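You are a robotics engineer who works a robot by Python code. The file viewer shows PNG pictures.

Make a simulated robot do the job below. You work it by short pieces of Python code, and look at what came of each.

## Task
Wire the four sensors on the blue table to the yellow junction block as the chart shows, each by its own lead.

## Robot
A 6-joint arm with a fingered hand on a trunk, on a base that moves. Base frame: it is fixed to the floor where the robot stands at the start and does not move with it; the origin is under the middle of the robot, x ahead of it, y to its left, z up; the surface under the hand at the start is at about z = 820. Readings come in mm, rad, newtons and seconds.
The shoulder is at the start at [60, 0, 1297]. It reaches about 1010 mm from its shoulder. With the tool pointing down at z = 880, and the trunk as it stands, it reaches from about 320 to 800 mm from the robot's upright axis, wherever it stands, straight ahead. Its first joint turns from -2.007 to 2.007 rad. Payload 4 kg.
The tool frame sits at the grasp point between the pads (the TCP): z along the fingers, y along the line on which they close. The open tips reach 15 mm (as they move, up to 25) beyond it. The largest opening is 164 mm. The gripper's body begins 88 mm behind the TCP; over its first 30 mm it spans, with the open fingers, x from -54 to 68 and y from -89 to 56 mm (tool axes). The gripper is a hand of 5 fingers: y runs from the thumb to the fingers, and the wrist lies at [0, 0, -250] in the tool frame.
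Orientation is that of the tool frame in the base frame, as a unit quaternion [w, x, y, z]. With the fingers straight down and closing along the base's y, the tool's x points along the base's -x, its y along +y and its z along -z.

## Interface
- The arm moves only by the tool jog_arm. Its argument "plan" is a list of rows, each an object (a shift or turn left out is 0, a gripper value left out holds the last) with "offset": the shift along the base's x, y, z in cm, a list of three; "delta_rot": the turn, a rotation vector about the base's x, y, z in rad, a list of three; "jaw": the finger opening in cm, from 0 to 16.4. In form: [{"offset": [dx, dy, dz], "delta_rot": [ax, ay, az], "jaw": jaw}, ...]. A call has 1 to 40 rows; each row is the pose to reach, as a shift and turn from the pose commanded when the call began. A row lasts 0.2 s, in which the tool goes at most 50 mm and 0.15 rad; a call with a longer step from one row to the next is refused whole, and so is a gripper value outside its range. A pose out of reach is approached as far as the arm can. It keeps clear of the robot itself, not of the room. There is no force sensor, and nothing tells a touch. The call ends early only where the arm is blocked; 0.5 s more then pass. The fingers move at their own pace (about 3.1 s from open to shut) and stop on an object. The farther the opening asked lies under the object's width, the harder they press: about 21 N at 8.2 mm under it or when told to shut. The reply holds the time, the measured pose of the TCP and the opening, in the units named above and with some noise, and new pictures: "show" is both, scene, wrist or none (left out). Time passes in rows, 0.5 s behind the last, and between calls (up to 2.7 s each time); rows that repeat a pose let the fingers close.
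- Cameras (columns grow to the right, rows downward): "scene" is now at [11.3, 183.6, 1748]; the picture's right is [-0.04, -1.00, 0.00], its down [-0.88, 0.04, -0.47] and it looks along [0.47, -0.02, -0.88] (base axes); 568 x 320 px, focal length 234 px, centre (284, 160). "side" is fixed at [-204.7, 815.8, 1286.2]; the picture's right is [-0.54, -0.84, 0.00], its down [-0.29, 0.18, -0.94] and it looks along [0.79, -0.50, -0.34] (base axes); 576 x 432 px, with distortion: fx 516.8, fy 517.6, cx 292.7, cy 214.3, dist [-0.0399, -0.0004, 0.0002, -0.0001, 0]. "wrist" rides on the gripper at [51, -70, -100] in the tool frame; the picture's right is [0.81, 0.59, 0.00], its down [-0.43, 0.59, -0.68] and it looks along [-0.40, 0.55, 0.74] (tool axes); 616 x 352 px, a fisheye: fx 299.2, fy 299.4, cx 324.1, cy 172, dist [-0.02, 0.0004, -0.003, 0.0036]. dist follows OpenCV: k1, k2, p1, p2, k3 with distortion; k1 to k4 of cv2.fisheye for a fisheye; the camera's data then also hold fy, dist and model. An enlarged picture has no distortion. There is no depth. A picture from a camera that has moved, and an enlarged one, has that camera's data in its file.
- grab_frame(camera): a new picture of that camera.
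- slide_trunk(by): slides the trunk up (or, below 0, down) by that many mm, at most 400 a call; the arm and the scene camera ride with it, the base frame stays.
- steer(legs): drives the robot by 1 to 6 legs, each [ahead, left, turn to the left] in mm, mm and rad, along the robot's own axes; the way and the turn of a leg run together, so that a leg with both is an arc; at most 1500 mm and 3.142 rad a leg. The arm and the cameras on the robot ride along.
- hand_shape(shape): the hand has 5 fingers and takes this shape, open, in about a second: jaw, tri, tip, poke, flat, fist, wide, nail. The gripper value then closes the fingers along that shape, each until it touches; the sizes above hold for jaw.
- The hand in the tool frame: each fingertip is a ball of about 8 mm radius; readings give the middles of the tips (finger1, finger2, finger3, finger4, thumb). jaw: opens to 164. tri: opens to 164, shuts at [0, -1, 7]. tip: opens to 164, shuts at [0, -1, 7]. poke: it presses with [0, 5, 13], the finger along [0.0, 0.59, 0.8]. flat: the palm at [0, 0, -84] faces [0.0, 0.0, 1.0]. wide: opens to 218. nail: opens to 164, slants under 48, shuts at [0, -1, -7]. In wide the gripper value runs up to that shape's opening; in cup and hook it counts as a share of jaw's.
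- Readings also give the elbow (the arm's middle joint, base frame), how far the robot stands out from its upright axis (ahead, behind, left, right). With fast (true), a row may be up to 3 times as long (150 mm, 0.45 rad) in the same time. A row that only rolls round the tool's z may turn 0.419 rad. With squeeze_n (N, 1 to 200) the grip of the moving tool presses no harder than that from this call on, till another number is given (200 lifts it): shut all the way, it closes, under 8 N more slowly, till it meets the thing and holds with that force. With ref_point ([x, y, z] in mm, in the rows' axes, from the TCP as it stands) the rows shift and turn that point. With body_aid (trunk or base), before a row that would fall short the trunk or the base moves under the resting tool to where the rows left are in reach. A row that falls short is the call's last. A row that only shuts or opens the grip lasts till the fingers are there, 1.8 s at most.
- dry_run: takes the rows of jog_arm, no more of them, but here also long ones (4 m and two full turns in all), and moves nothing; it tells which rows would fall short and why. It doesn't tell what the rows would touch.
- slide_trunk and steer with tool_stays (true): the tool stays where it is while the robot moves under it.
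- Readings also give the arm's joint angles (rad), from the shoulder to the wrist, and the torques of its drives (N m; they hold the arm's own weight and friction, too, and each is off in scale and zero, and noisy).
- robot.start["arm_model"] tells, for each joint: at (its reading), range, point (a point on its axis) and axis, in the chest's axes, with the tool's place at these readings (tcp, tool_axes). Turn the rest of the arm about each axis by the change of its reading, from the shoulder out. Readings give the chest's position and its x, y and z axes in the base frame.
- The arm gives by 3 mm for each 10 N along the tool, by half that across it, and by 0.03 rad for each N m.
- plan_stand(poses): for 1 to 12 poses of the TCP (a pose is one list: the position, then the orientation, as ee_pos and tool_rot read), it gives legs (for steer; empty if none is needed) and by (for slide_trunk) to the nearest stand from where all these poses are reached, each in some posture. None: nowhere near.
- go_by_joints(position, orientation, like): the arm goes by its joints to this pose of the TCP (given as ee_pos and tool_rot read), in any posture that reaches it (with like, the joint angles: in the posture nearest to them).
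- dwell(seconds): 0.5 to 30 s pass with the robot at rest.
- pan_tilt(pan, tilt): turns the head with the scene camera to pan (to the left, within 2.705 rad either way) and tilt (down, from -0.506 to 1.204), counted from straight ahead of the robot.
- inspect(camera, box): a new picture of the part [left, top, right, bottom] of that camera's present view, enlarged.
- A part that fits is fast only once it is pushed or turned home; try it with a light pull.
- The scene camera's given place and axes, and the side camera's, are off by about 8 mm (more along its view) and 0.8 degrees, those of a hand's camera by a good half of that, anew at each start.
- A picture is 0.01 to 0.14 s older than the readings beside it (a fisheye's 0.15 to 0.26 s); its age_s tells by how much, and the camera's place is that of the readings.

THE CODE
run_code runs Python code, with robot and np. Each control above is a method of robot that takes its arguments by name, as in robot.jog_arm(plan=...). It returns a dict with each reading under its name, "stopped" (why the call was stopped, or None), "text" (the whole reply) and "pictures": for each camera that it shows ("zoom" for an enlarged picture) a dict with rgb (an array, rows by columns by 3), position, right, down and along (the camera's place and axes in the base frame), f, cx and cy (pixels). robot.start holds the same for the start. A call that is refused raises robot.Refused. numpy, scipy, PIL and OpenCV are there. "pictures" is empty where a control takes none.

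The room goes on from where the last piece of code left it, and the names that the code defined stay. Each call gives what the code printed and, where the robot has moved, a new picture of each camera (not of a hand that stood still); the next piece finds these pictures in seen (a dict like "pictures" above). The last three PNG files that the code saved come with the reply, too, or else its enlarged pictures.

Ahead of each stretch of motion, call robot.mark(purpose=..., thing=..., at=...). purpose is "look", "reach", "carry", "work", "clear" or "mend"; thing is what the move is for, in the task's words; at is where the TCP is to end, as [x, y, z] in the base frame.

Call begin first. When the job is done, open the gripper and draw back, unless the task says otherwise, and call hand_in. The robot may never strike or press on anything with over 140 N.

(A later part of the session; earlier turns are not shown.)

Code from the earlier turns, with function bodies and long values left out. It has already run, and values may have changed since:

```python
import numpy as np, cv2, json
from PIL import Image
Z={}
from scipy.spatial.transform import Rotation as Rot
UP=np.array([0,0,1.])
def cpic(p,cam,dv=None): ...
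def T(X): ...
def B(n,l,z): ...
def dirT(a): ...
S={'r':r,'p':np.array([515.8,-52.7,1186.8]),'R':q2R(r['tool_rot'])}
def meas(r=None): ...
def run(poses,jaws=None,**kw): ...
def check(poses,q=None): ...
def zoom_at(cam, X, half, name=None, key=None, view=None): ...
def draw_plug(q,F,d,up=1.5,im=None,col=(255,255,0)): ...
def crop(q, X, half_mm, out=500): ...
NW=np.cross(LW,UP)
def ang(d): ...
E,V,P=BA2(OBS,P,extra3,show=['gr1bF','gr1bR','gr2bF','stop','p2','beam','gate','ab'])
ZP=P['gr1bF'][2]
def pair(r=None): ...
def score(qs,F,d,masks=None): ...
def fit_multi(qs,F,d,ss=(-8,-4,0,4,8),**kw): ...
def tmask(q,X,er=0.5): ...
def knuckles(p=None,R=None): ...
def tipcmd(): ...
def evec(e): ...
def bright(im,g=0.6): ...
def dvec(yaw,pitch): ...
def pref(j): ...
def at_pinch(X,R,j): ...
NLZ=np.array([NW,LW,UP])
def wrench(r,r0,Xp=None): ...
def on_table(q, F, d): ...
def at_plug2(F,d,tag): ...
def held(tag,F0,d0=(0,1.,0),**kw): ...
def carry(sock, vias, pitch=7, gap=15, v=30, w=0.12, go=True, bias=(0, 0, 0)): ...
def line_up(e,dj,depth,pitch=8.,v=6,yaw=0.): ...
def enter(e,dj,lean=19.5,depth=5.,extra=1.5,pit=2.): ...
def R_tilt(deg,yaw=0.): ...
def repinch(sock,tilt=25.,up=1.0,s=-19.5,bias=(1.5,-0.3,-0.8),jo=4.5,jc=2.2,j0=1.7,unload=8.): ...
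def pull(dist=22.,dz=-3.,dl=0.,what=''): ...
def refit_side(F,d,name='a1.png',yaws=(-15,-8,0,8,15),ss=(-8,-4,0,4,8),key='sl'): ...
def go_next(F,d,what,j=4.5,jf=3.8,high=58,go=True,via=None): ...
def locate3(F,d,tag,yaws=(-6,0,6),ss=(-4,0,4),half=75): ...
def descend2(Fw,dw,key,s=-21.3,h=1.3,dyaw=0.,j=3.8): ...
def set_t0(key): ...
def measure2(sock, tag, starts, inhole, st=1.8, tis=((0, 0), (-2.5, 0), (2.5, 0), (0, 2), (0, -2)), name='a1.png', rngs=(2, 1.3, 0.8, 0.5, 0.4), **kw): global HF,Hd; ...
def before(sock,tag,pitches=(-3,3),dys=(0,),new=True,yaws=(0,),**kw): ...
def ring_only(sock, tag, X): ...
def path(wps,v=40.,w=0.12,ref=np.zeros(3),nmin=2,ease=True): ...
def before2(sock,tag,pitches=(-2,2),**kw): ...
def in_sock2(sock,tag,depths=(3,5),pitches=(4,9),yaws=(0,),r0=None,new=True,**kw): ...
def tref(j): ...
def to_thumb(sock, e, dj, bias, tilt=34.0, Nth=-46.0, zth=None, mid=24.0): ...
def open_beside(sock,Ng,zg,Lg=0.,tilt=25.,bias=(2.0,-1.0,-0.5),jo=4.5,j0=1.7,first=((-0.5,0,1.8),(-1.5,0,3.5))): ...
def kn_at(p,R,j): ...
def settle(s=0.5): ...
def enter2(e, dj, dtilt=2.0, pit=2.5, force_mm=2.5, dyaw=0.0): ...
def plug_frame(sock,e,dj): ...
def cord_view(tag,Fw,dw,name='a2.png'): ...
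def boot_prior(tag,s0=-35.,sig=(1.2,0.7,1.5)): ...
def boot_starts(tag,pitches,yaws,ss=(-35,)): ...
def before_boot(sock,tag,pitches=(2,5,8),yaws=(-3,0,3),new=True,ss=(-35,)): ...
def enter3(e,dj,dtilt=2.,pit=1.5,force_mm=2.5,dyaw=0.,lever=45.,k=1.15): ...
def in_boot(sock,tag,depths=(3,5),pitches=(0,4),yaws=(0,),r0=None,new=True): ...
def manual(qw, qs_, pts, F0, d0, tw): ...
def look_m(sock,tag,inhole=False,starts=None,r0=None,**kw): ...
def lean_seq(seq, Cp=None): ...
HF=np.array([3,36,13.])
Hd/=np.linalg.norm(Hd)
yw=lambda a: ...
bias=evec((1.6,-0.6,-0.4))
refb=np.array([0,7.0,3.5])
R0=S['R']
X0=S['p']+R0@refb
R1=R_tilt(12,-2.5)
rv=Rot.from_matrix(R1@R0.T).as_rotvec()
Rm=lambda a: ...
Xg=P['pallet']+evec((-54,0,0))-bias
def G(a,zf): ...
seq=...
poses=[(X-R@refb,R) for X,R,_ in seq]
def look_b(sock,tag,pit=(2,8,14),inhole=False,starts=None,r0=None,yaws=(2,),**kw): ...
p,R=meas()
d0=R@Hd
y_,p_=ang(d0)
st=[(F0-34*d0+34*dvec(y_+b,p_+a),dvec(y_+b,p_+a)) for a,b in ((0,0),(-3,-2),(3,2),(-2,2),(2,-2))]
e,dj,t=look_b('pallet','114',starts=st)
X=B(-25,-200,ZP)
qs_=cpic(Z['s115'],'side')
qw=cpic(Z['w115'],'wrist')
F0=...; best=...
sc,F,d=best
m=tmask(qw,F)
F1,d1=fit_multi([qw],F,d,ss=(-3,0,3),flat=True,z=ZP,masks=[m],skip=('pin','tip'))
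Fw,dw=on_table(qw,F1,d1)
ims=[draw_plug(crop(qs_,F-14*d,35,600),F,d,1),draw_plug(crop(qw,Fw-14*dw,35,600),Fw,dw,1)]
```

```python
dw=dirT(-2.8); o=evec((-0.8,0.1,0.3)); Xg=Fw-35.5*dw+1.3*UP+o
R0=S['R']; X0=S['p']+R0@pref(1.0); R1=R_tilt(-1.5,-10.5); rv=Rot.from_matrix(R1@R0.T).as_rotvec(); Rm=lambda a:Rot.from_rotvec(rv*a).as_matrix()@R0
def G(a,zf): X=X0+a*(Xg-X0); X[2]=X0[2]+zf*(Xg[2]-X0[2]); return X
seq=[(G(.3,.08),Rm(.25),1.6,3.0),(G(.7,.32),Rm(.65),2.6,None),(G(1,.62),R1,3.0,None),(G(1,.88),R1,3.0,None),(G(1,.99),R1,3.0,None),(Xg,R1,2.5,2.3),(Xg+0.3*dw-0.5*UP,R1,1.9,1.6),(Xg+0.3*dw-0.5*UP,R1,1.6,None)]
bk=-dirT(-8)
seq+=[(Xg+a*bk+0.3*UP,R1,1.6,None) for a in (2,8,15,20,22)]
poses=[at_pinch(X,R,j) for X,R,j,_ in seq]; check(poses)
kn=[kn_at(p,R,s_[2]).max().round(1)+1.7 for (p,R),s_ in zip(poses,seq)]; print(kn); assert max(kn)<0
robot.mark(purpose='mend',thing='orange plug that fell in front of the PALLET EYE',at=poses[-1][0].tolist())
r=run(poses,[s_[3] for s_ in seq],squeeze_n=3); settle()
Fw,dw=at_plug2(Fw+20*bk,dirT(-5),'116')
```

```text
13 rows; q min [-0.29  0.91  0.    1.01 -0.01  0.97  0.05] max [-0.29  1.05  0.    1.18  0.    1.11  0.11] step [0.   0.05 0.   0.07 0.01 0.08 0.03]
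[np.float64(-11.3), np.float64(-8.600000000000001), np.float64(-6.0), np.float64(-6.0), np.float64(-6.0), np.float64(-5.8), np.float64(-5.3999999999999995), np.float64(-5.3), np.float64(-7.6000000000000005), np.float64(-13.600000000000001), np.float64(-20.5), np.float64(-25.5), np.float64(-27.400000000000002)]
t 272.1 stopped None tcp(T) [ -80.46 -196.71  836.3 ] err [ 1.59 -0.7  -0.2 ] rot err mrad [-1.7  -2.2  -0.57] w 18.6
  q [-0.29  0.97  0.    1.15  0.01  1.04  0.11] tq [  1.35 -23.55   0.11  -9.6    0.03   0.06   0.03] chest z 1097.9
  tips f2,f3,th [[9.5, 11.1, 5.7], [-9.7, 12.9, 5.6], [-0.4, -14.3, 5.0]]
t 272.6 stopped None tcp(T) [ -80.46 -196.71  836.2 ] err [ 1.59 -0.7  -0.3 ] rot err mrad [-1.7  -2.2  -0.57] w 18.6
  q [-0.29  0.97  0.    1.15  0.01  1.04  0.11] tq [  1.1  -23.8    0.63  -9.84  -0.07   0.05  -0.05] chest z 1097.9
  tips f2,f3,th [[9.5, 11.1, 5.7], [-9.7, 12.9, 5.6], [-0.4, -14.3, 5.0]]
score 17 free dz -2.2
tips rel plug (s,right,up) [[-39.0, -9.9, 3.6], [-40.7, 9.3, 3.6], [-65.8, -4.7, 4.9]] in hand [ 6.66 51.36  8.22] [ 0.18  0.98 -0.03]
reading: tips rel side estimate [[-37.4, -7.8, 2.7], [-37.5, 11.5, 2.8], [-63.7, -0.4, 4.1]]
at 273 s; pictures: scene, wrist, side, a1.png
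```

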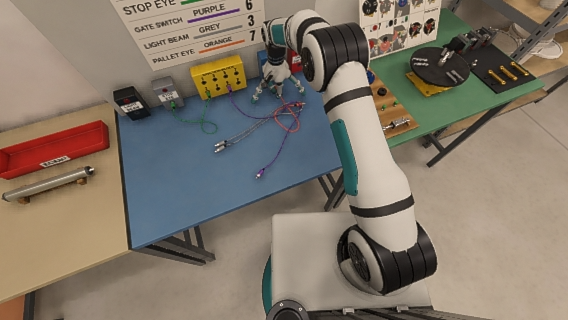

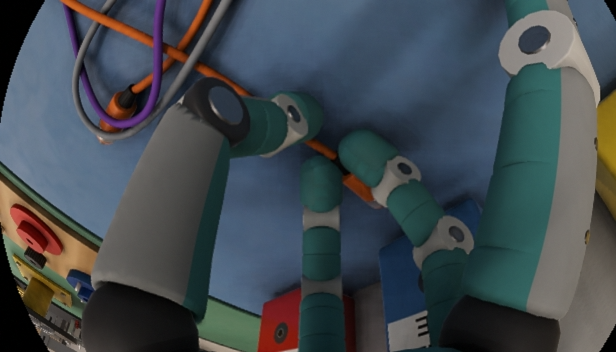

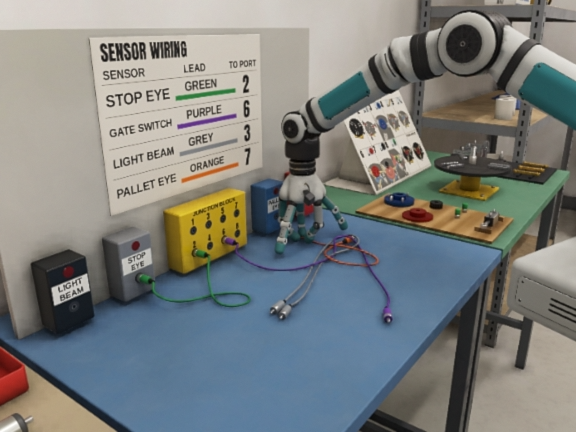

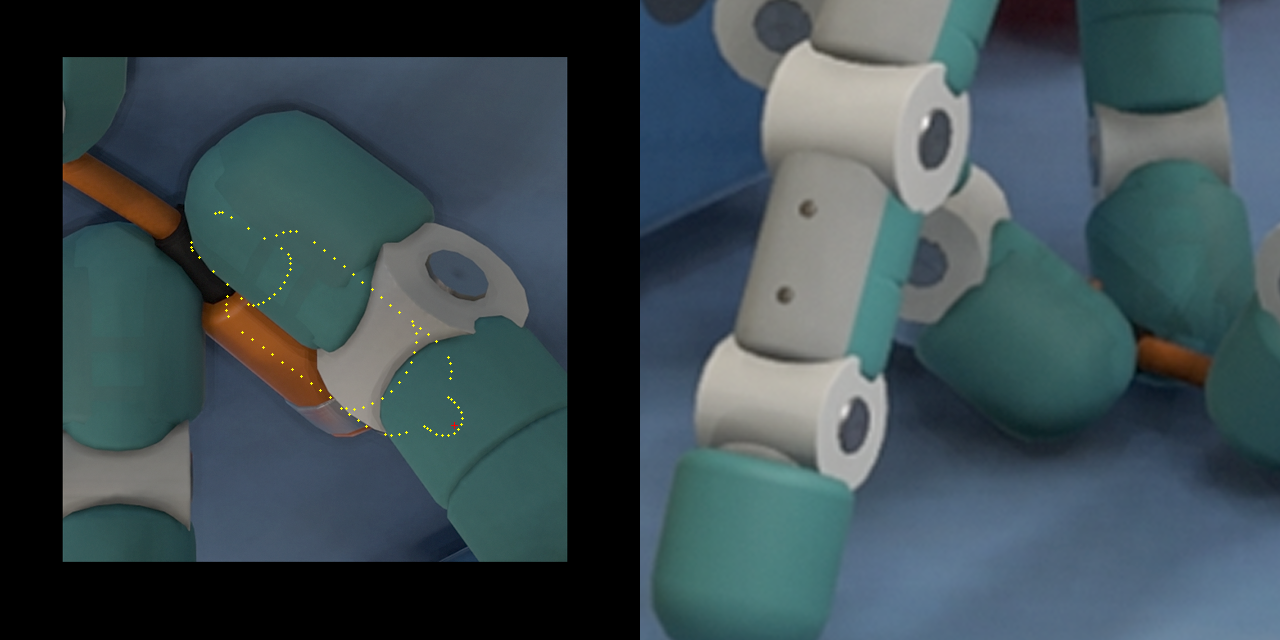

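```python
R0=S['R']; X0=S['p']+R0@pref(1.6); dd=dirT(-6); yw=lambda a:Rot.from_rotvec(UP*np.radians(a)).as_matrix()@R0
seq=[(X0-1.0*dd,yw(0),2.2,2.8),(X0+0.5*dd,yw(-1.5),3.2,4.3),(X0+5*dd,yw(-3.5),4.2,None),(X0+11*dd,yw(-5),4.3,None),(X0+14.5*dd,yw(-6),4.3,None),(X0+15*dd,yw(-6),4.3,None)]
poses=[at_pinch(X,R,j) for X,R,j,_ in seq]
kn=[kn_at(p,R,s_[2]).max().round(1)+1.7 for (p,R),s_ in zip(poses,seq)]; print(kn); assert max(kn)<0
r=run(poses,[s_[3] for s_ in seq],squeeze_n=5); settle()
Fw,dw=at_plug2(B(-32,-200.5,ZP),dirT(-6),'117'); print(T(Fw),ang(dw)); cord_view('117',Fw,dw)
```

```text
[np.float64(-28.5), np.float64(-26.8), np.float64(-22.0), np.float64(-15.5), np.float64(-11.5), np.float64(-11.0)]
t 274.1 stopped None tcp(T) [ -76.87 -194.33  835.1 ] err [ 0.42 -1.15 -1.69] rot err mrad [-3.3   0.57 -2.1 ] w 44.4
  q [-0.3   0.98  0.    1.13  0.    1.06  0.22] tq [  0.94 -24.09   0.08  -9.51  -0.04   0.04  -0.06] chest z 1097.9
  tips f2,f3,th [[18.0, 24.6, 5.6], [-17.4, 23.3, 6.3], [0.2, -29.2, 6.0]]
t 274.6 stopped None tcp(T) [ -76.86 -195.4   836.3 ] err [ 0.44 -2.23 -0.49] rot err mrad [-3.3   0.57 -2.1 ] w 44.4
  q [-0.3   0.98  0.    1.12  0.    1.06  0.22] tq [  2.67 -23.47   0.04  -9.28  -0.07  -0.07  -0.13] chest z 1097.9
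  tips f2,f3,th [[18.0, 24.6, 5.6], [-17.4, 23.3, 6.3], [0.2, -29.2, 6.0]]
score 48 free dz 2.8
tips rel plug (s,right,up) [[-15.4, -19.8, 3.9], [-23.9, 14.6, 3.4], [-71.7, -13.2, 5.1]] in hand [ 1.79 43.79  9.05] [ 0.2   0.98 -0.03]
reading: tips rel side estimate [[-17.8, -13.5, 2.5], [-25.6, 21.0, 2.0], [-74.0, -6.0, 3.6]]
[ -33.91 -204.73  827.47] [-4.84  0.  ]
at 275 s; pictures: scene, wrist, side, a1.png, a2.png
```

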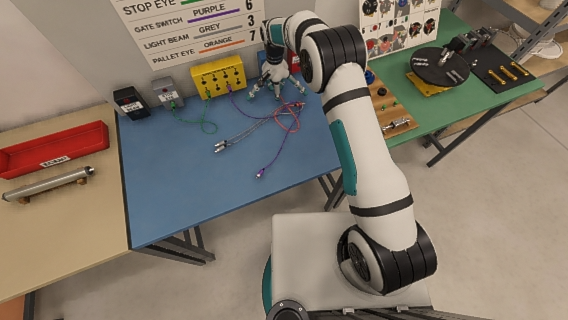

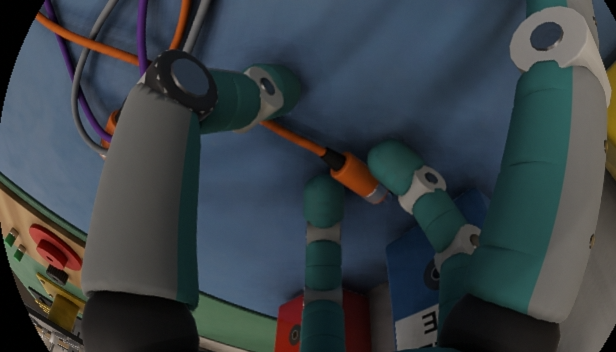

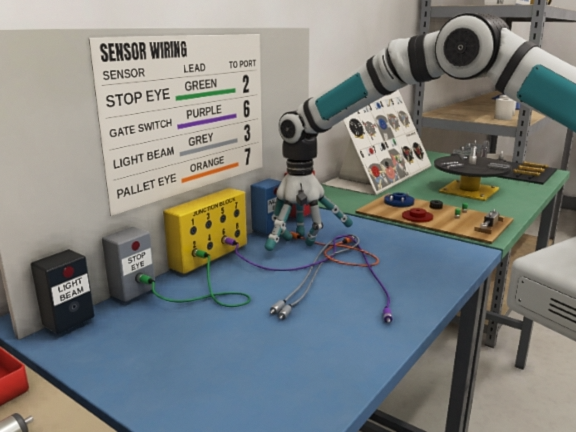

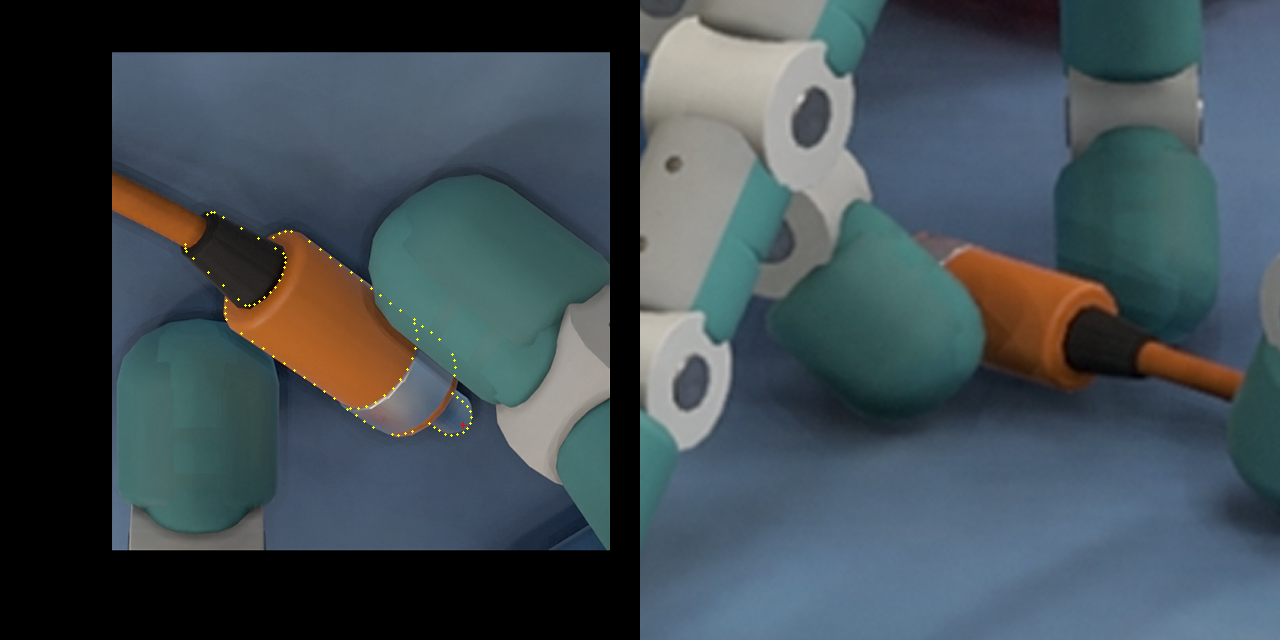

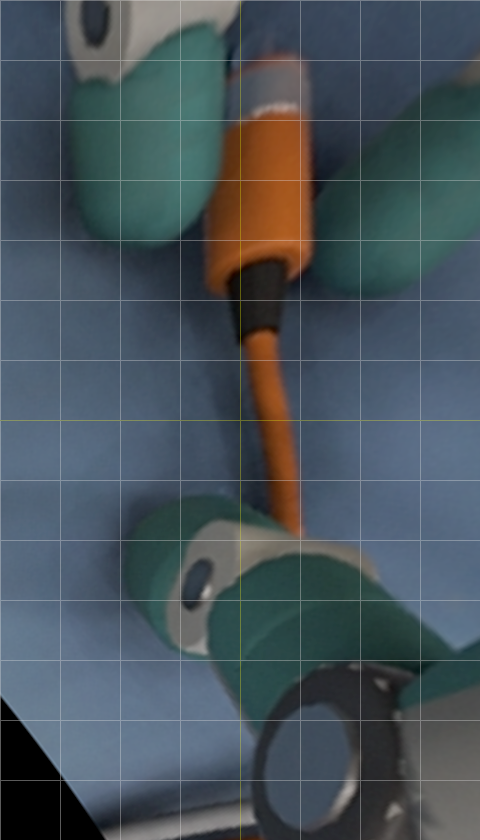

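```python
R0=S['R']; X0=S['p']+R0@pref(4.3); dd=dirT(-5); rt=np.cross(dd,UP); r0=S['r']
seq=[(X0-0.8*dd+1.2*rt-0.8*UP,3.6,3.5),(X0-1.4*dd+1.8*rt-1.5*UP,2.8,2.7),(X0-1.6*dd+1.8*rt-2*UP,2.2,2.2),(X0-1.6*dd+1.8*rt-3.5*UP,2.2,None),(X0-1.6*dd+1.8*rt-5.5*UP,2.2,None),(X0-1.6*dd+1.8*rt-6.5*UP,2.2,None)]
poses=[at_pinch(X,R0,j) for X,j,_ in seq]
r=run(poses,[s_[2] for s_ in seq],squeeze_n=3); settle(); print('force',wrench(S['r'],r0)[0],'tip z reading',(meas()[0]+meas()[1]@pair())[2])
Fw,dw=at_plug2(Fw,dw,'118'); print(T(Fw),ang(dw))
```

```text
t 276.3 stopped None tcp(T) [ -67.94 -200.08  835.8 ] err [ 2.96 -2.84  5.74] rot err mrad [-1.5  -9.25 -0.65] w 26.7
  q [-0.29  1.01  0.    1.08  0.    1.07  0.21] tq [  0.51 -17.57   0.07  -5.03   0.11   0.65  -0.06] chest z 1098.0
  tips f2,f3,th [[13.0, 14.6, 6.4], [-13.4, 15.0, 5.6], [-0.3, -18.0, 5.8]]
t 276.8 stopped None tcp(T) [ -67.94 -200.08  835.8 ] err [ 2.96 -2.84  5.74] rot err mrad [-1.5  -9.25 -0.65] w 26.7
  q [-0.29  1.01  0.    1.08  0.    1.07  0.21] tq [  0.94 -17.64   0.3   -5.39   0.23   0.74   0.01] chest z 1098.0
  tips f2,f3,th [[13.0, 14.6, 6.4], [-13.4, 15.0, 5.6], [-0.3, -18.0, 5.8]]
force [-2.84  2.09 -7.11] tip z reading 829.5487488534782
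score 47 free dz 0.6
tips rel plug (s,right,up) [[-15.2, -14.1, 0.4], [-18.7, 12.1, 1.4], [-49.4, -5.7, 1.7]] in hand [ 1.32 31.72  6.6 ] [ 0.15  0.99 -0.02]
reading: tips rel side estimate [[-17.5, -11.5, 1.7], [-22.4, 14.4, 2.5], [-52.1, -5.1, 2.8]]
[ -37.61 -207.03  827.47] [-8.15  0.  ]
at 277 s; pictures: scene, wrist, side, a1.png
```

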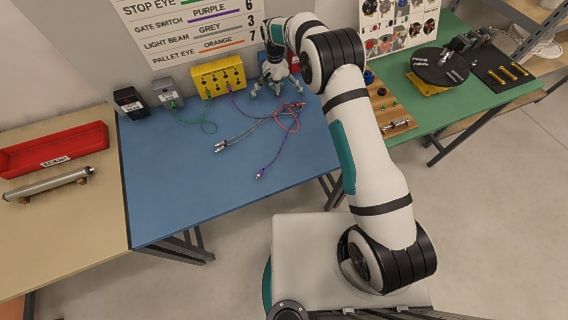

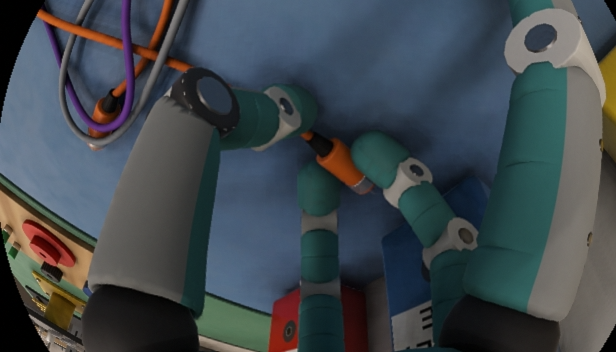

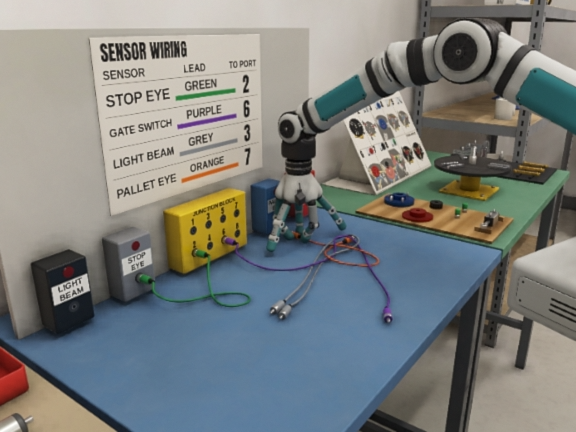

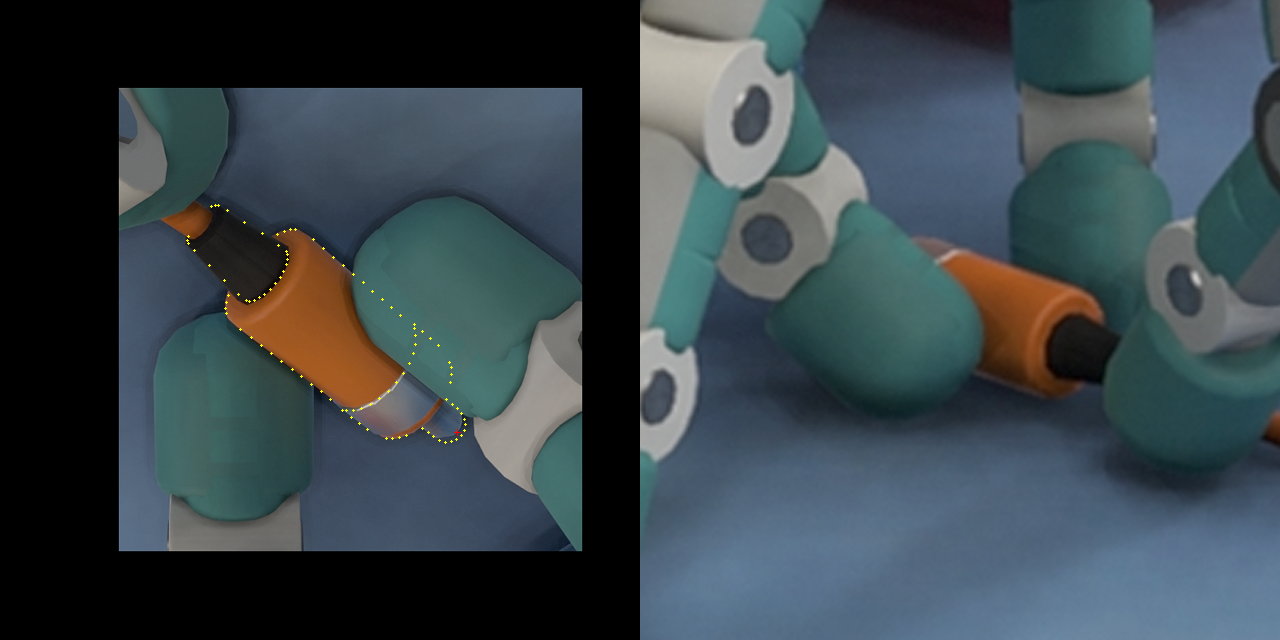

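```python
p0=S['p'].copy(); R0=S['R']; dd=dirT(-8); rt=np.cross(dd,UP); ref=pref(3.4); X0=p0+R0@ref
yw=lambda a:Rot.from_rotvec(UP*np.radians(a)).as_matrix()@R0
seq=[(X0+3.5*UP+1*dd+1*rt,0,None),(X0+5.6*UP+1.5*dd+1.3*rt,0,4.1),(X0+5.8*UP+1.0*dd+1.3*rt,0,None),(X0+5.8*UP-2*dd+1.3*rt,-1.5,None),(X0+5.8*UP-5.3*dd+1.3*rt,-3.5,None),(X0+5.4*UP-6*dd+1.3*rt,-4,None)]
poses=[(X-yw(a)@ref,yw(a)) for X,a,_ in seq]
r=run(poses,[s_[2] for s_ in seq],squeeze_n=8); settle()
Fw,dw=at_plug2(Fw+3*dd,dw,'119'); print(T(Fw),ang(dw)); cord_view('119',Fw,dw)
```

```text
t 278.3 stopped None tcp(T) [ -75.74 -196.69  836.3 ] err [ 0.84 -0.31  0.84] rot err mrad [ 0.08 -0.72 -0.19] w 40.6
  q [-0.29  0.99  0.    1.12  0.01  1.06  0.28] tq [  1.04 -22.84   0.86  -8.83   0.13   0.11   0.02] chest z 1098.0
  tips f2,f3,th [[17.3, 23.0, 6.8], [-16.3, 23.9, 6.9], [0.1, -28.0, 6.8]]
t 278.9 stopped None tcp(T) [ -75.77 -196.78  836.2 ] err [ 0.8  -0.4   0.74] rot err mrad [ 0.08 -0.72 -0.19] w 40.7
  q [-0.29  0.99  0.    1.12  0.01  1.06  0.28] tq [  1.61 -22.26  -0.63  -8.64  -0.02   0.16  -0.1 ] chest z 1098.0
  tips f2,f3,th [[17.3, 23.0, 6.8], [-17.3, 23.3, 5.6], [0.1, -28.0, 6.8]]
score 44 free dz 1.8
tips rel plug (s,right,up) [[-14.3, -16.7, 1.5], [-22.8, 16.9, 2.7], [-68.0, -13.0, 2.8]] in hand [ 4.82 41.1   7.83] [ 0.25  0.97 -0.02]
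reading: tips rel side estimate [[-16.2, -16.7, 1.4], [-23.3, 17.1, 2.5], [-69.7, -10.9, 2.6]]
[ -34.57 -205.81  827.47] [-5.74  0.  ]
at 279 s; pictures: scene, wrist, side, a1.png, a2.png
```

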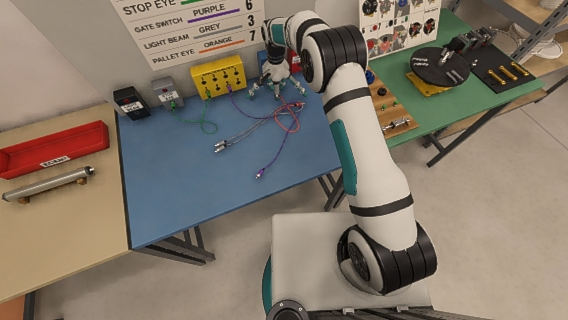

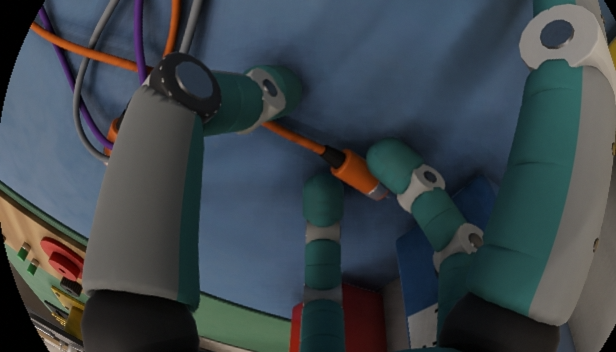

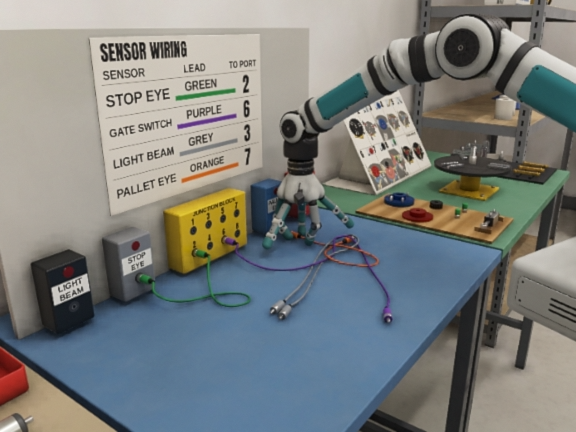

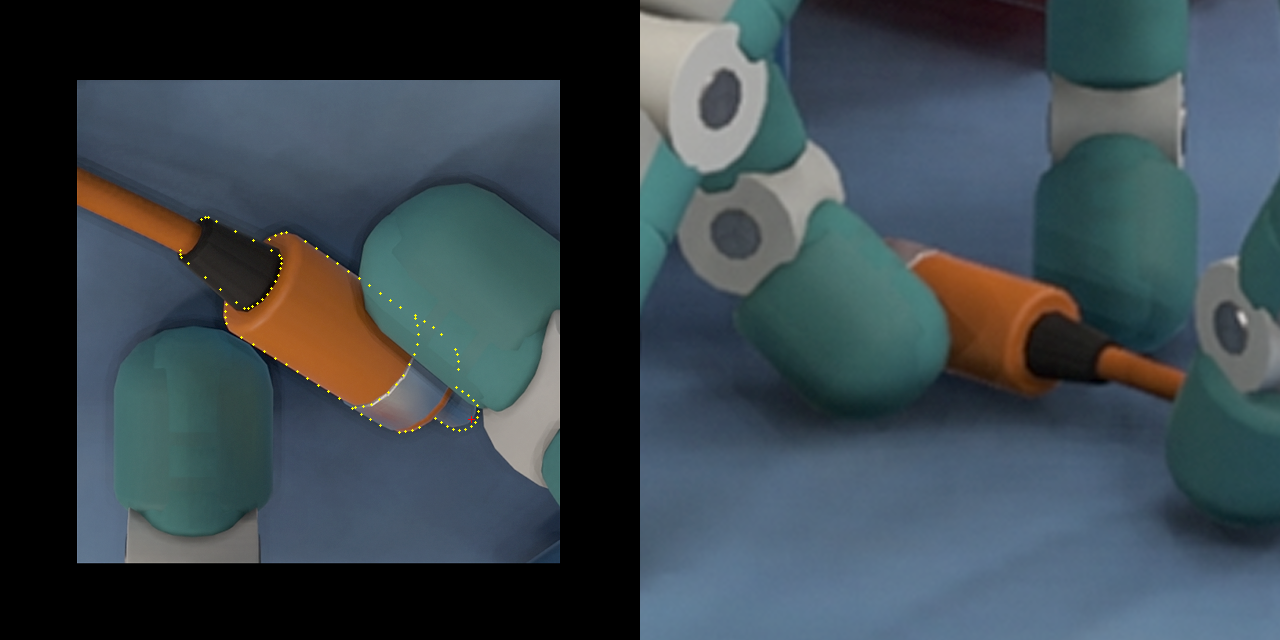

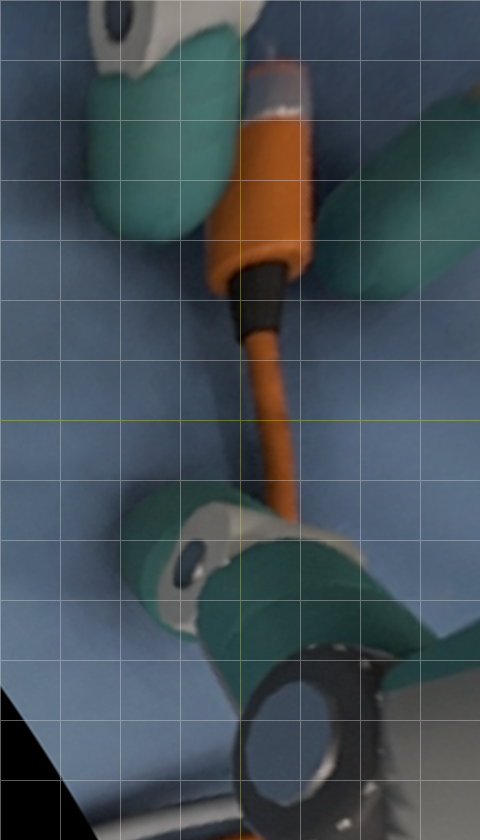

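```python
p1=S['p']-1.3*dw
r=run([(p1,S['R'])]*3,[2.2,None,None],squeeze_n=4)
HF=np.array([4.7,37.6,7.3]); Hd=np.array([0.21,0.977,-0.026]); Hd/=np.linalg.norm(Hd)
ref=HF+10*Hd; R0=S['R']; X0=tipcmd(); R1=R_tilt(8.5,-9.5); rv=Rot.from_matrix(R1@R0.T).as_rotvec(); Rm=lambda a:Rot.from_rotvec(rv*a).as_matrix()@R0
Xg=P['pallet']+evec((-5,0,0))-evec((1.5,-0.6,-0.4))
def G(a,zf): X=X0+a*(Xg-X0); X[2]=X0[2]+zf*(Xg[2]-X0[2]); return X
seq=[(G(0,.06),Rm(0)),(G(.08,.25),Rm(.1)),(G(.25,.52),Rm(.38)),(G(.5,.78),Rm(.7)),(G(.76,.94),Rm(.92)),(G(.94,1),R1),(Xg,R1)]
poses=[(X-R@ref,R) for X,R in seq]; check(poses); kn=[knuckles(*q_).max().round(1)+1.5 for q_ in poses]; print(kn); assert max(kn)<0
robot.mark(purpose='carry',thing='orange lead to the PALLET EYE socket',at=poses[-1][0].tolist())
r=run(poses); settle(); S['free']=S['r']
e,dj,t=look_m('pallet','120')
```

```text
t 280.0 stopped None tcp(T) [ -77.35 -195.86  835.4 ] err [ 0.52  0.39 -0.06] rot err mrad [1.52 0.7  2.62] w 26.7
  q [-0.29  0.98  0.    1.13  0.01  1.06  0.28] tq [  1.86 -23.95   0.54  -9.41   0.01   0.    -0.09] chest z 1097.9
  tips f2,f3,th [[12.9, 16.0, 5.6], [-12.7, 16.7, 5.1], [0.0, -16.7, 5.0]]
7 rows; q min [-0.3   0.88  0.    1.12 -0.02  0.87  0.11] max [-0.29  0.98  0.    1.25  0.01  1.06  0.28] step [0.   0.04 0.   0.05 0.01 0.07 0.06]
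[np.float64(-15.8), np.float64(-15.100000000000001), np.float64(-14.5), np.float64(-12.5), np.float64(-8.9), np.float64(-5.5), np.float64(-4.0)]
t 281.9 stopped None tcp(T) [ -54.09 -198.83  865.9 ] err [ 1.15  0.3  -0.16] rot err mrad [-3.21  0.16 -2.11] w 21.5
  q [-0.3   0.88  0.    1.24 -0.02  0.87  0.11] tq [  1.85 -22.76   0.55 -10.11  -0.04  -0.34   0.03] chest z 1097.9
  tips f2,f3,th [[12.8, 16.2, 7.0], [-11.5, 15.4, 7.0], [-0.5, -19.6, 6.8]]
t 282.5 stopped None tcp(T) [ -53.99 -198.86  865.7 ] err [ 1.24  0.27 -0.36] rot err mrad [-3.21  0.16 -2.11] w 22.3
  q [-0.3   0.88  0.    1.24 -0.02  0.87  0.12] tq [  1.35 -23.76   0.58  -9.57  -0.05  -0.25  -0.01] chest z 1097.9
  tips f2,f3,th [[12.6, 15.5, 6.8], [-12.0, 15.0, 5.6], [-0.5, -19.6, 6.8]]
ring [580.92  -0.1    0.05]
score 94.8 tip-socket [-5.61 -4.78 -0.14] yaw,pitch [-5.48  8.65] shift [-0.33 -0.08  0.1 ]
in hand [ 1.2  37.42  7.16] [ 0.07  1.   -0.01] tips rel plug [[-21.0, -13.0, 0.3], [-23.3, 11.5, 1.8], [-57.0, -2.4, 0.7]]
knuckles [ -5.16 -14.03 -25.74] tilt 8.4 true-cmd [ 1.69 -0.41 -0.35]
at 282 s; pictures: scene, wrist, side, a1.png
```

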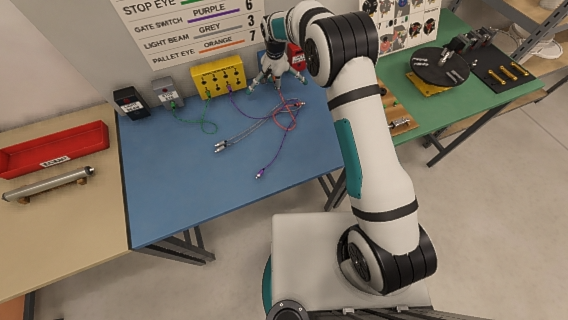

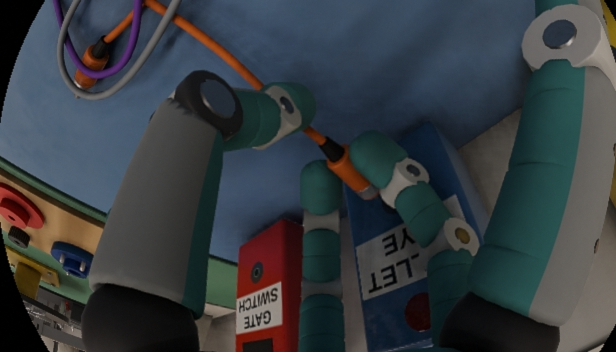

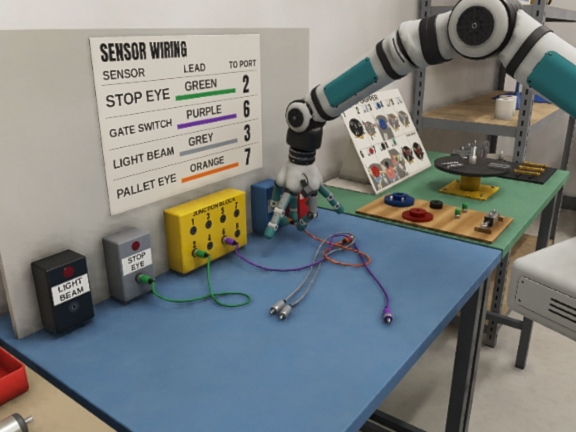

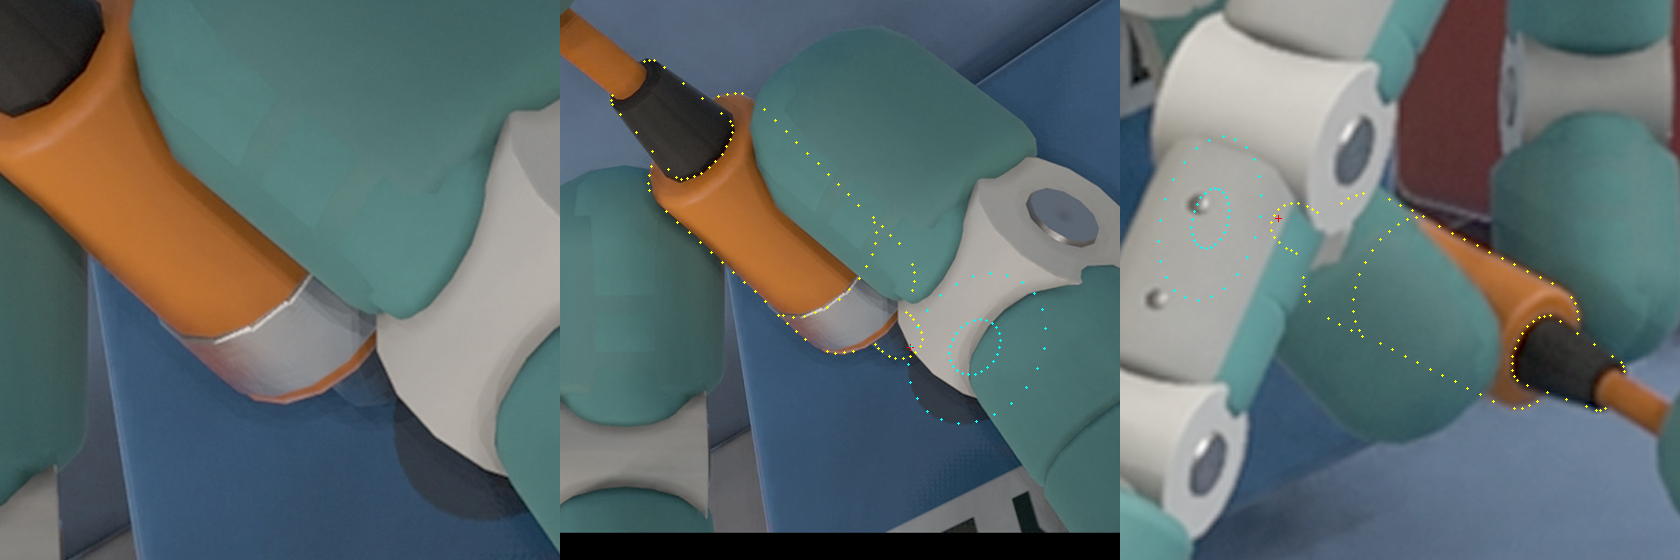

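```python
p,R=meas(); Xt=p+R@np.array(S['r']['fingertips'][4])
zs=zoom_at('side',Xt,48,None,'tmp'); zw=zoom_at('wrist',Xt,75,None,'tmp2','tmp2'); zc=zoom_at('scene',Xt,24,None,'tmp3')
ims=[crop(cpic(Z['tmp'],'side'),Xt,45,560)['rgb'],crop(cpic(Z['tmp2'],'wrist'),Xt,40,560)['rgb'],crop(cpic(Z['tmp3'],'scene'),Xt,45,560)['rgb']]
Image.fromarray(bright(np.hstack(ims),0.75)).save('a1.png')
```

```text
at 282 s; pictures: a1.png
```

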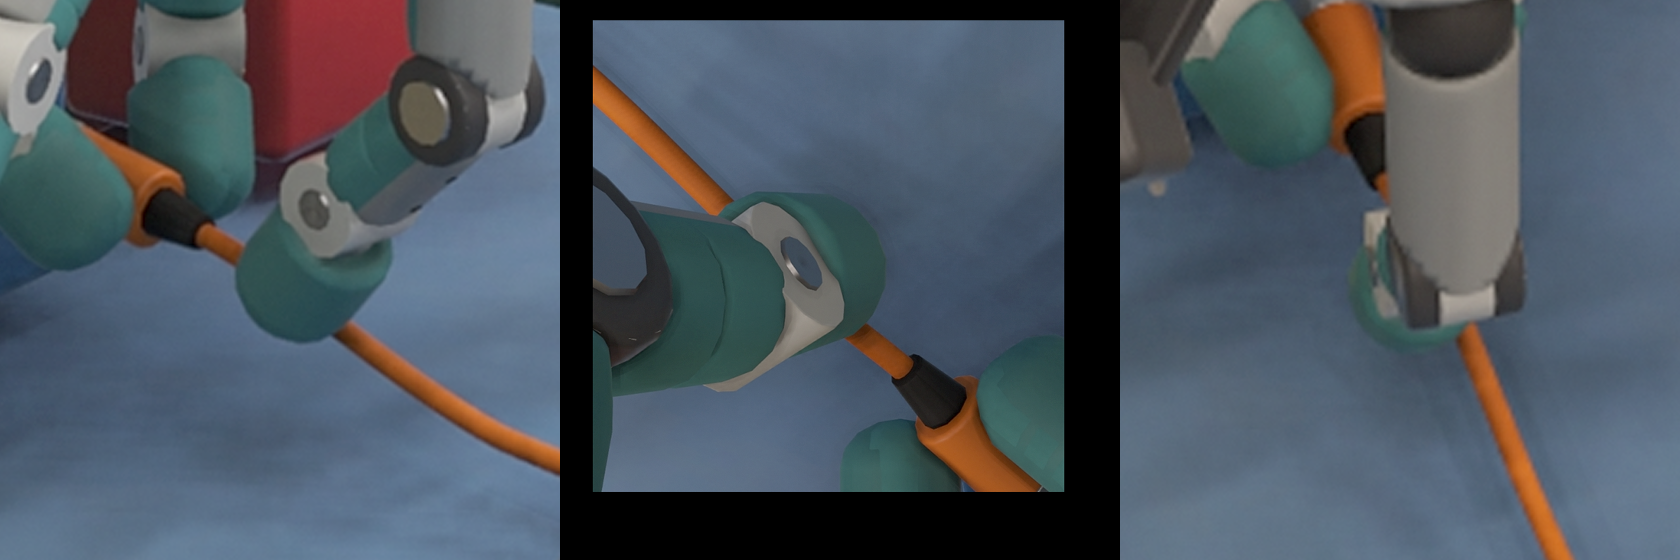

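```python
r=line_up(e,dj,-1.8,pitch=8.7,v=4,yaw=0.5); settle(); S['free']=S['r']
e,dj,t=look_m('pallet','121')
```

```text
knuckles [ -6.36 -14.3  -25.11]
t 283.7 stopped None tcp(T) [ -50.7  -198.08  866.1 ] err [ 1.09  1.26 -0.06] rot err mrad [ 3.7   5.14 -1.6 ] w 22.0
  q [-0.29  0.89  0.    1.22  0.01  0.88 -0.01] tq [  1.14 -23.56   0.1   -9.25   0.02  -0.31   0.02] chest z 1097.9
  tips f2,f3,th [[11.7, 15.9, 6.7], [-12.7, 15.1, 6.5], [-0.5, -19.6, 6.8]]
t 284.2 stopped None tcp(T) [ -50.76 -197.95  866.1 ] err [ 1.04  1.39 -0.06] rot err mrad [ 3.7   5.14 -1.6 ] w 22.1
  q [-0.29  0.89  0.    1.22  0.01  0.88 -0.01] tq [  0.9  -22.96  -0.44 -10.01  -0.02  -0.28  -0.03] chest z 1097.9
  tips f2,f3,th [[11.7, 15.9, 6.7], [-12.7, 15.1, 6.5], [-0.5, -19.6, 6.8]]
ring [846.79  -0.4    0.05]
score 96.5 tip-socket [-1.48  0.34 -0.69] yaw,pitch [-0.02  8.64] shift [ 0.06 -0.53 -0.16]
in hand [ 1.15 37.51  7.26] [ 0.06  1.   -0.01] tips rel plug [[-20.9, -11.9, 0.6], [-23.2, 12.4, 1.0], [-57.1, -2.0, 0.8]]
knuckles [ -4.04 -12.03 -22.89] tilt 8.5 true-cmd [ 1.89  0.04 -0.91]
at 284 s; pictures: scene, wrist, side, a1.png
```

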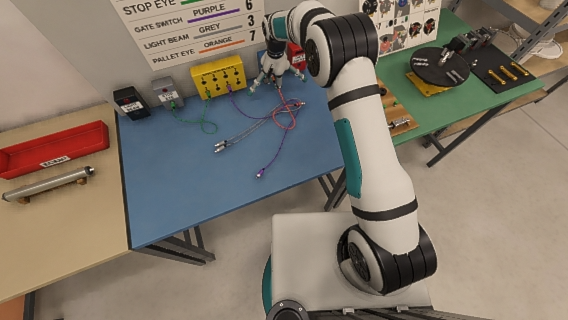

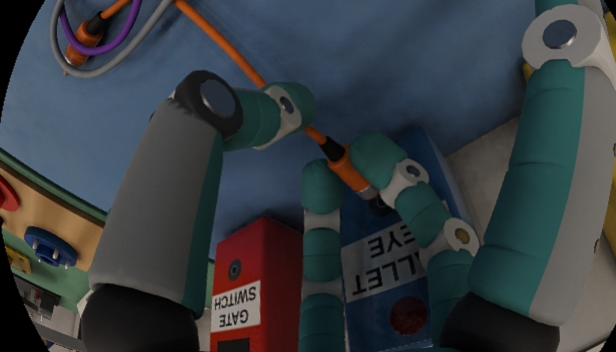

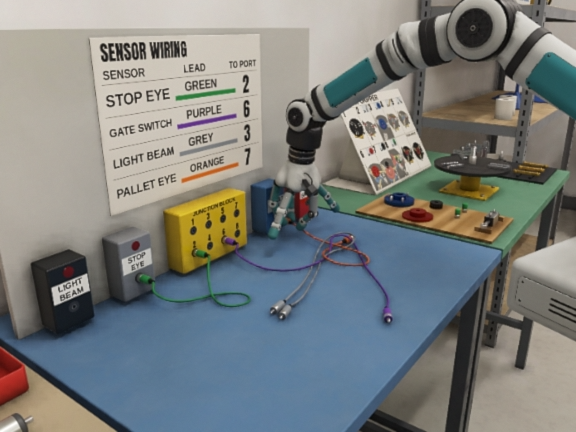

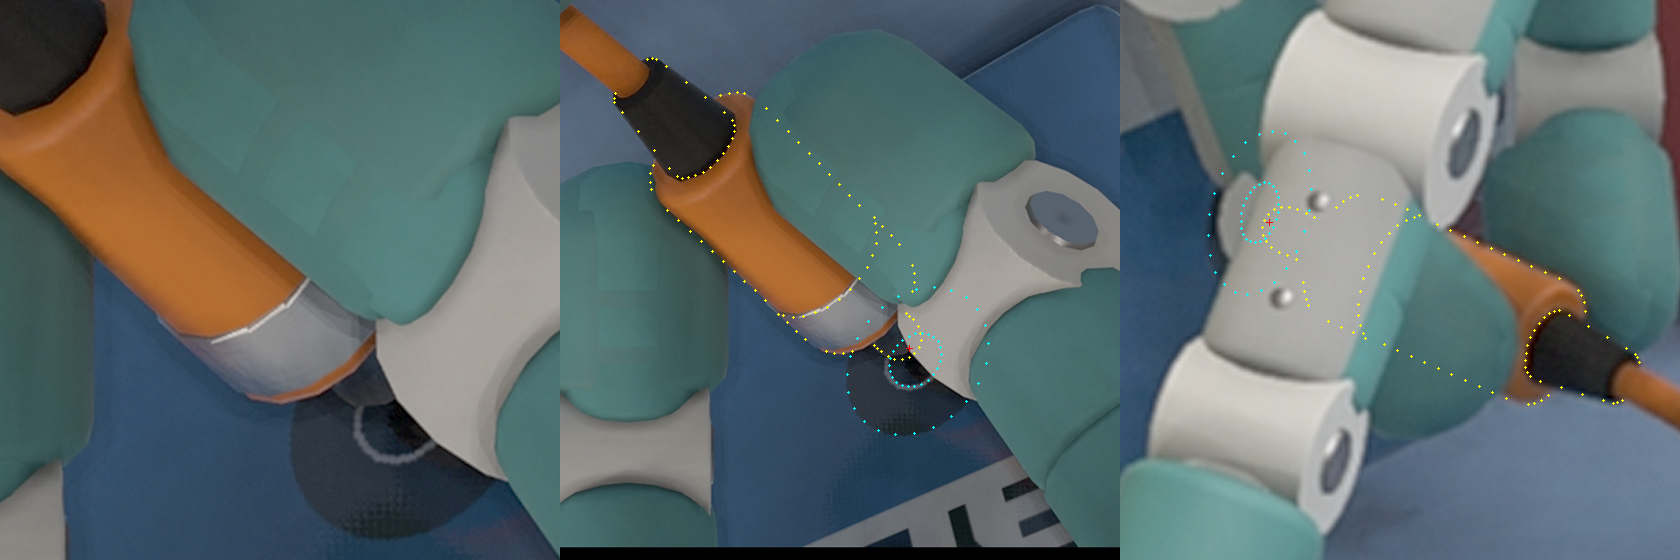

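```python
Cp=HF-22*Hd
poses=lean_seq([(0.8,-0.4,0.8,0,0),(2.2,-0.4,0.95,0,0),(3.3,-0.4,1.1,0.2,0),(3.7,-0.4,2.2,1.2,0),(3.9,-0.4,3.8,2.8,0),(4.1,-0.4,5.3,4.3,0),(4.2,-0.4,6.0,5.0,0)],Cp)
robot.mark(purpose='work',thing='orange lead into the PALLET EYE socket',at=poses[-1][0].tolist())
r=run(poses); settle()
st=[(P['pallet']+(dp-10)*dvec(0,p_),dvec(0,p_)) for dp in (2,3.5) for p_ in (-1,3,7)]
e,dj,t=look_m('pallet','122',True,st,r0=S['free'],slat=0.2)
```

```text
7 rows; q min [-0.29  0.84  0.    1.21  0.    0.75 -0.02] max [-0.29  0.9   0.    1.31  0.01  0.89 -0.01] step [0.   0.02 0.   0.04 0.   0.04 0.  ]
knuckle change [np.float64(0.8), np.float64(2.2), np.float64(3.1), np.float64(2.7), np.float64(1.4), np.float64(0.3), np.float64(-0.2)]
t 286.0 stopped None tcp(T) [ -47.5  -199.51  869.9 ] err [ 0.47  0.23 -0.81] rot err mrad [-1.73  2.94 -0.39] w 21.9
  q [-0.29  0.84  0.    1.32  0.01  0.75 -0.02] tq [  1.06 -23.47  -0.16 -10.08  -0.22  -0.58  -0.03] chest z 1097.9
  tips f2,f3,th [[11.9, 14.7, 6.9], [-12.9, 15.9, 7.3], [-0.5, -19.6, 6.8]]
t 286.5 stopped None tcp(T) [ -47.81 -199.5   869.7 ] err [ 0.15  0.25 -1.01] rot err mrad [-1.73  2.94 -0.39] w 20.7
  q [-0.29  0.84  0.    1.32  0.01  0.75 -0.02] tq [  0.93 -24.01   0.01 -10.55   0.02  -0.81  -0.1 ] chest z 1097.9
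  tips f2,f3,th [[10.7, 15.1, 6.7], [-12.9, 15.9, 7.3], [-0.5, -19.6, 6.8]]
ring [548.6    0.05   0.35]
score 87.4 tip-socket [1.48 0.09 0.32] yaw,pitch [1.8  1.97] shift [-0.4  -0.05  0.45]
score 59.2 tip-socket [ 1.42 -0.82 -0.29] yaw,pitch [-1.51  0.01] shift [-3.72  1.59  2.6 ]
score 56.3 tip-socket [ 5.06 -1.86 -1.34] yaw,pitch [1.5  5.49] shift [-1.01  0.27  0.84]
in hand [ 1.39 36.53 13.  ] [0.1  0.98 0.2 ] tips rel plug [[-21.3, -11.4, 2.0], [-22.6, 12.2, 1.5], [-56.2, -3.5, -4.9]]
knuckles [ -6.24 -11.61 -20.94] tilt 13.5 true-cmd [ 0.54 -0.32 -0.79]
force [ 1.95 -0.08  0.06]
at 287 s; pictures: scene, wrist, side, a1.png
```

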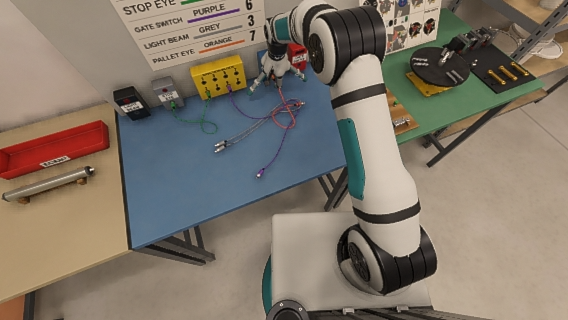

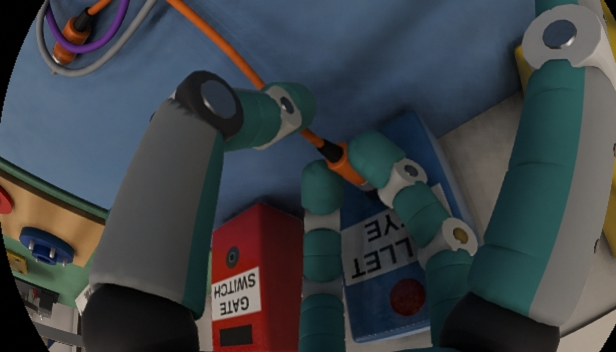

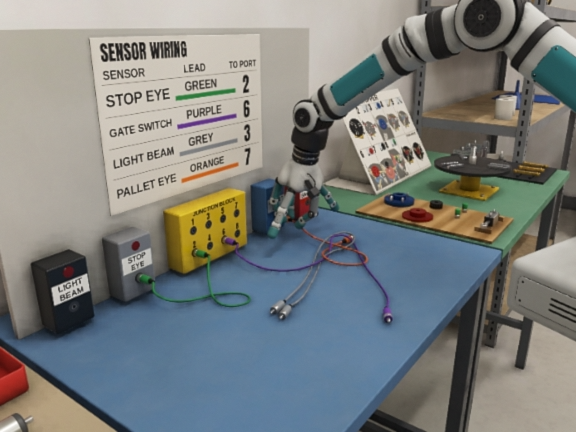

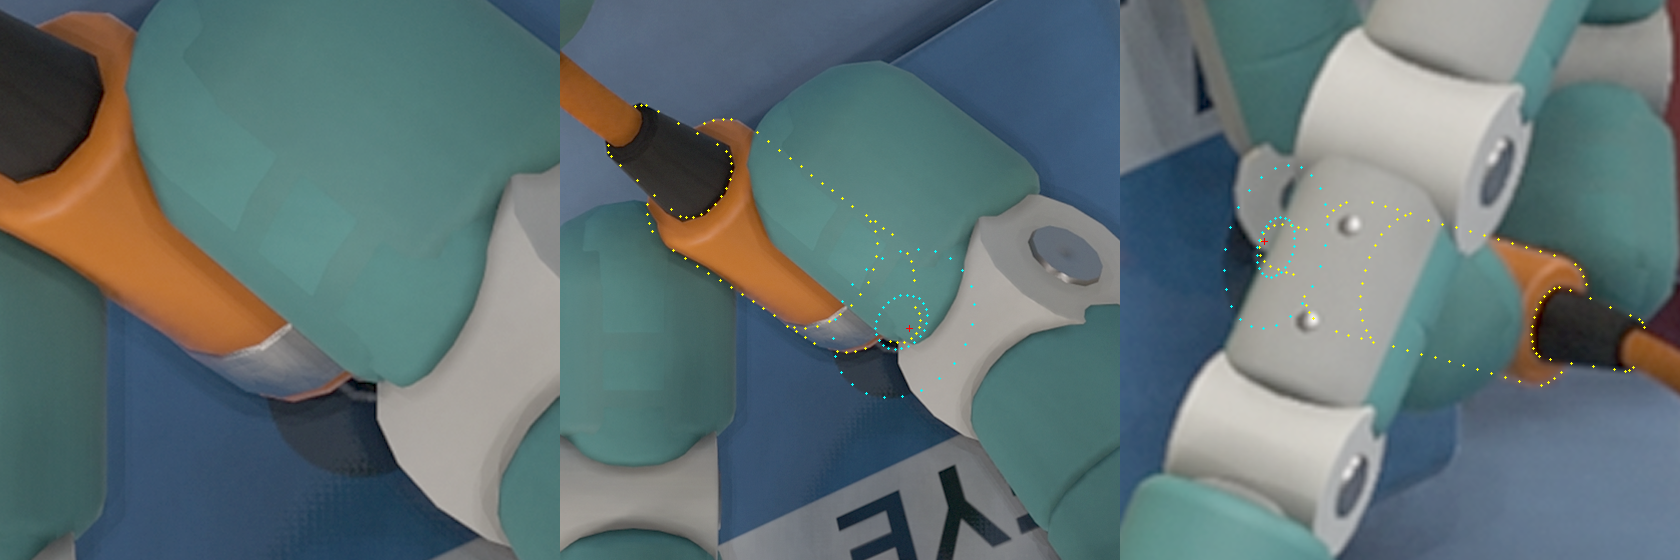

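```python
def thumb_view(name='a1.png'):
    p,R=meas(); Xt=p+R@np.array(S['r']['fingertips'][4])
    zoom_at('side',Xt,48,None,'tmp'); zoom_at('wrist',Xt,75,None,'tmp2','tmp2'); zoom_at('scene',Xt,24,None,'tmp3')
    ims=[crop(cpic(Z['tmp'],'side'),Xt,45,560)['rgb'],crop(cpic(Z['tmp2'],'wrist'),Xt,40,560)['rgb'],crop(cpic(Z['tmp3'],'scene'),Xt,45,560)['rgb']]
    Image.fromarray(bright(np.hstack(ims),0.75)).save(name)
thumb_view()
```

```text
at 287 s; pictures: a1.png
```

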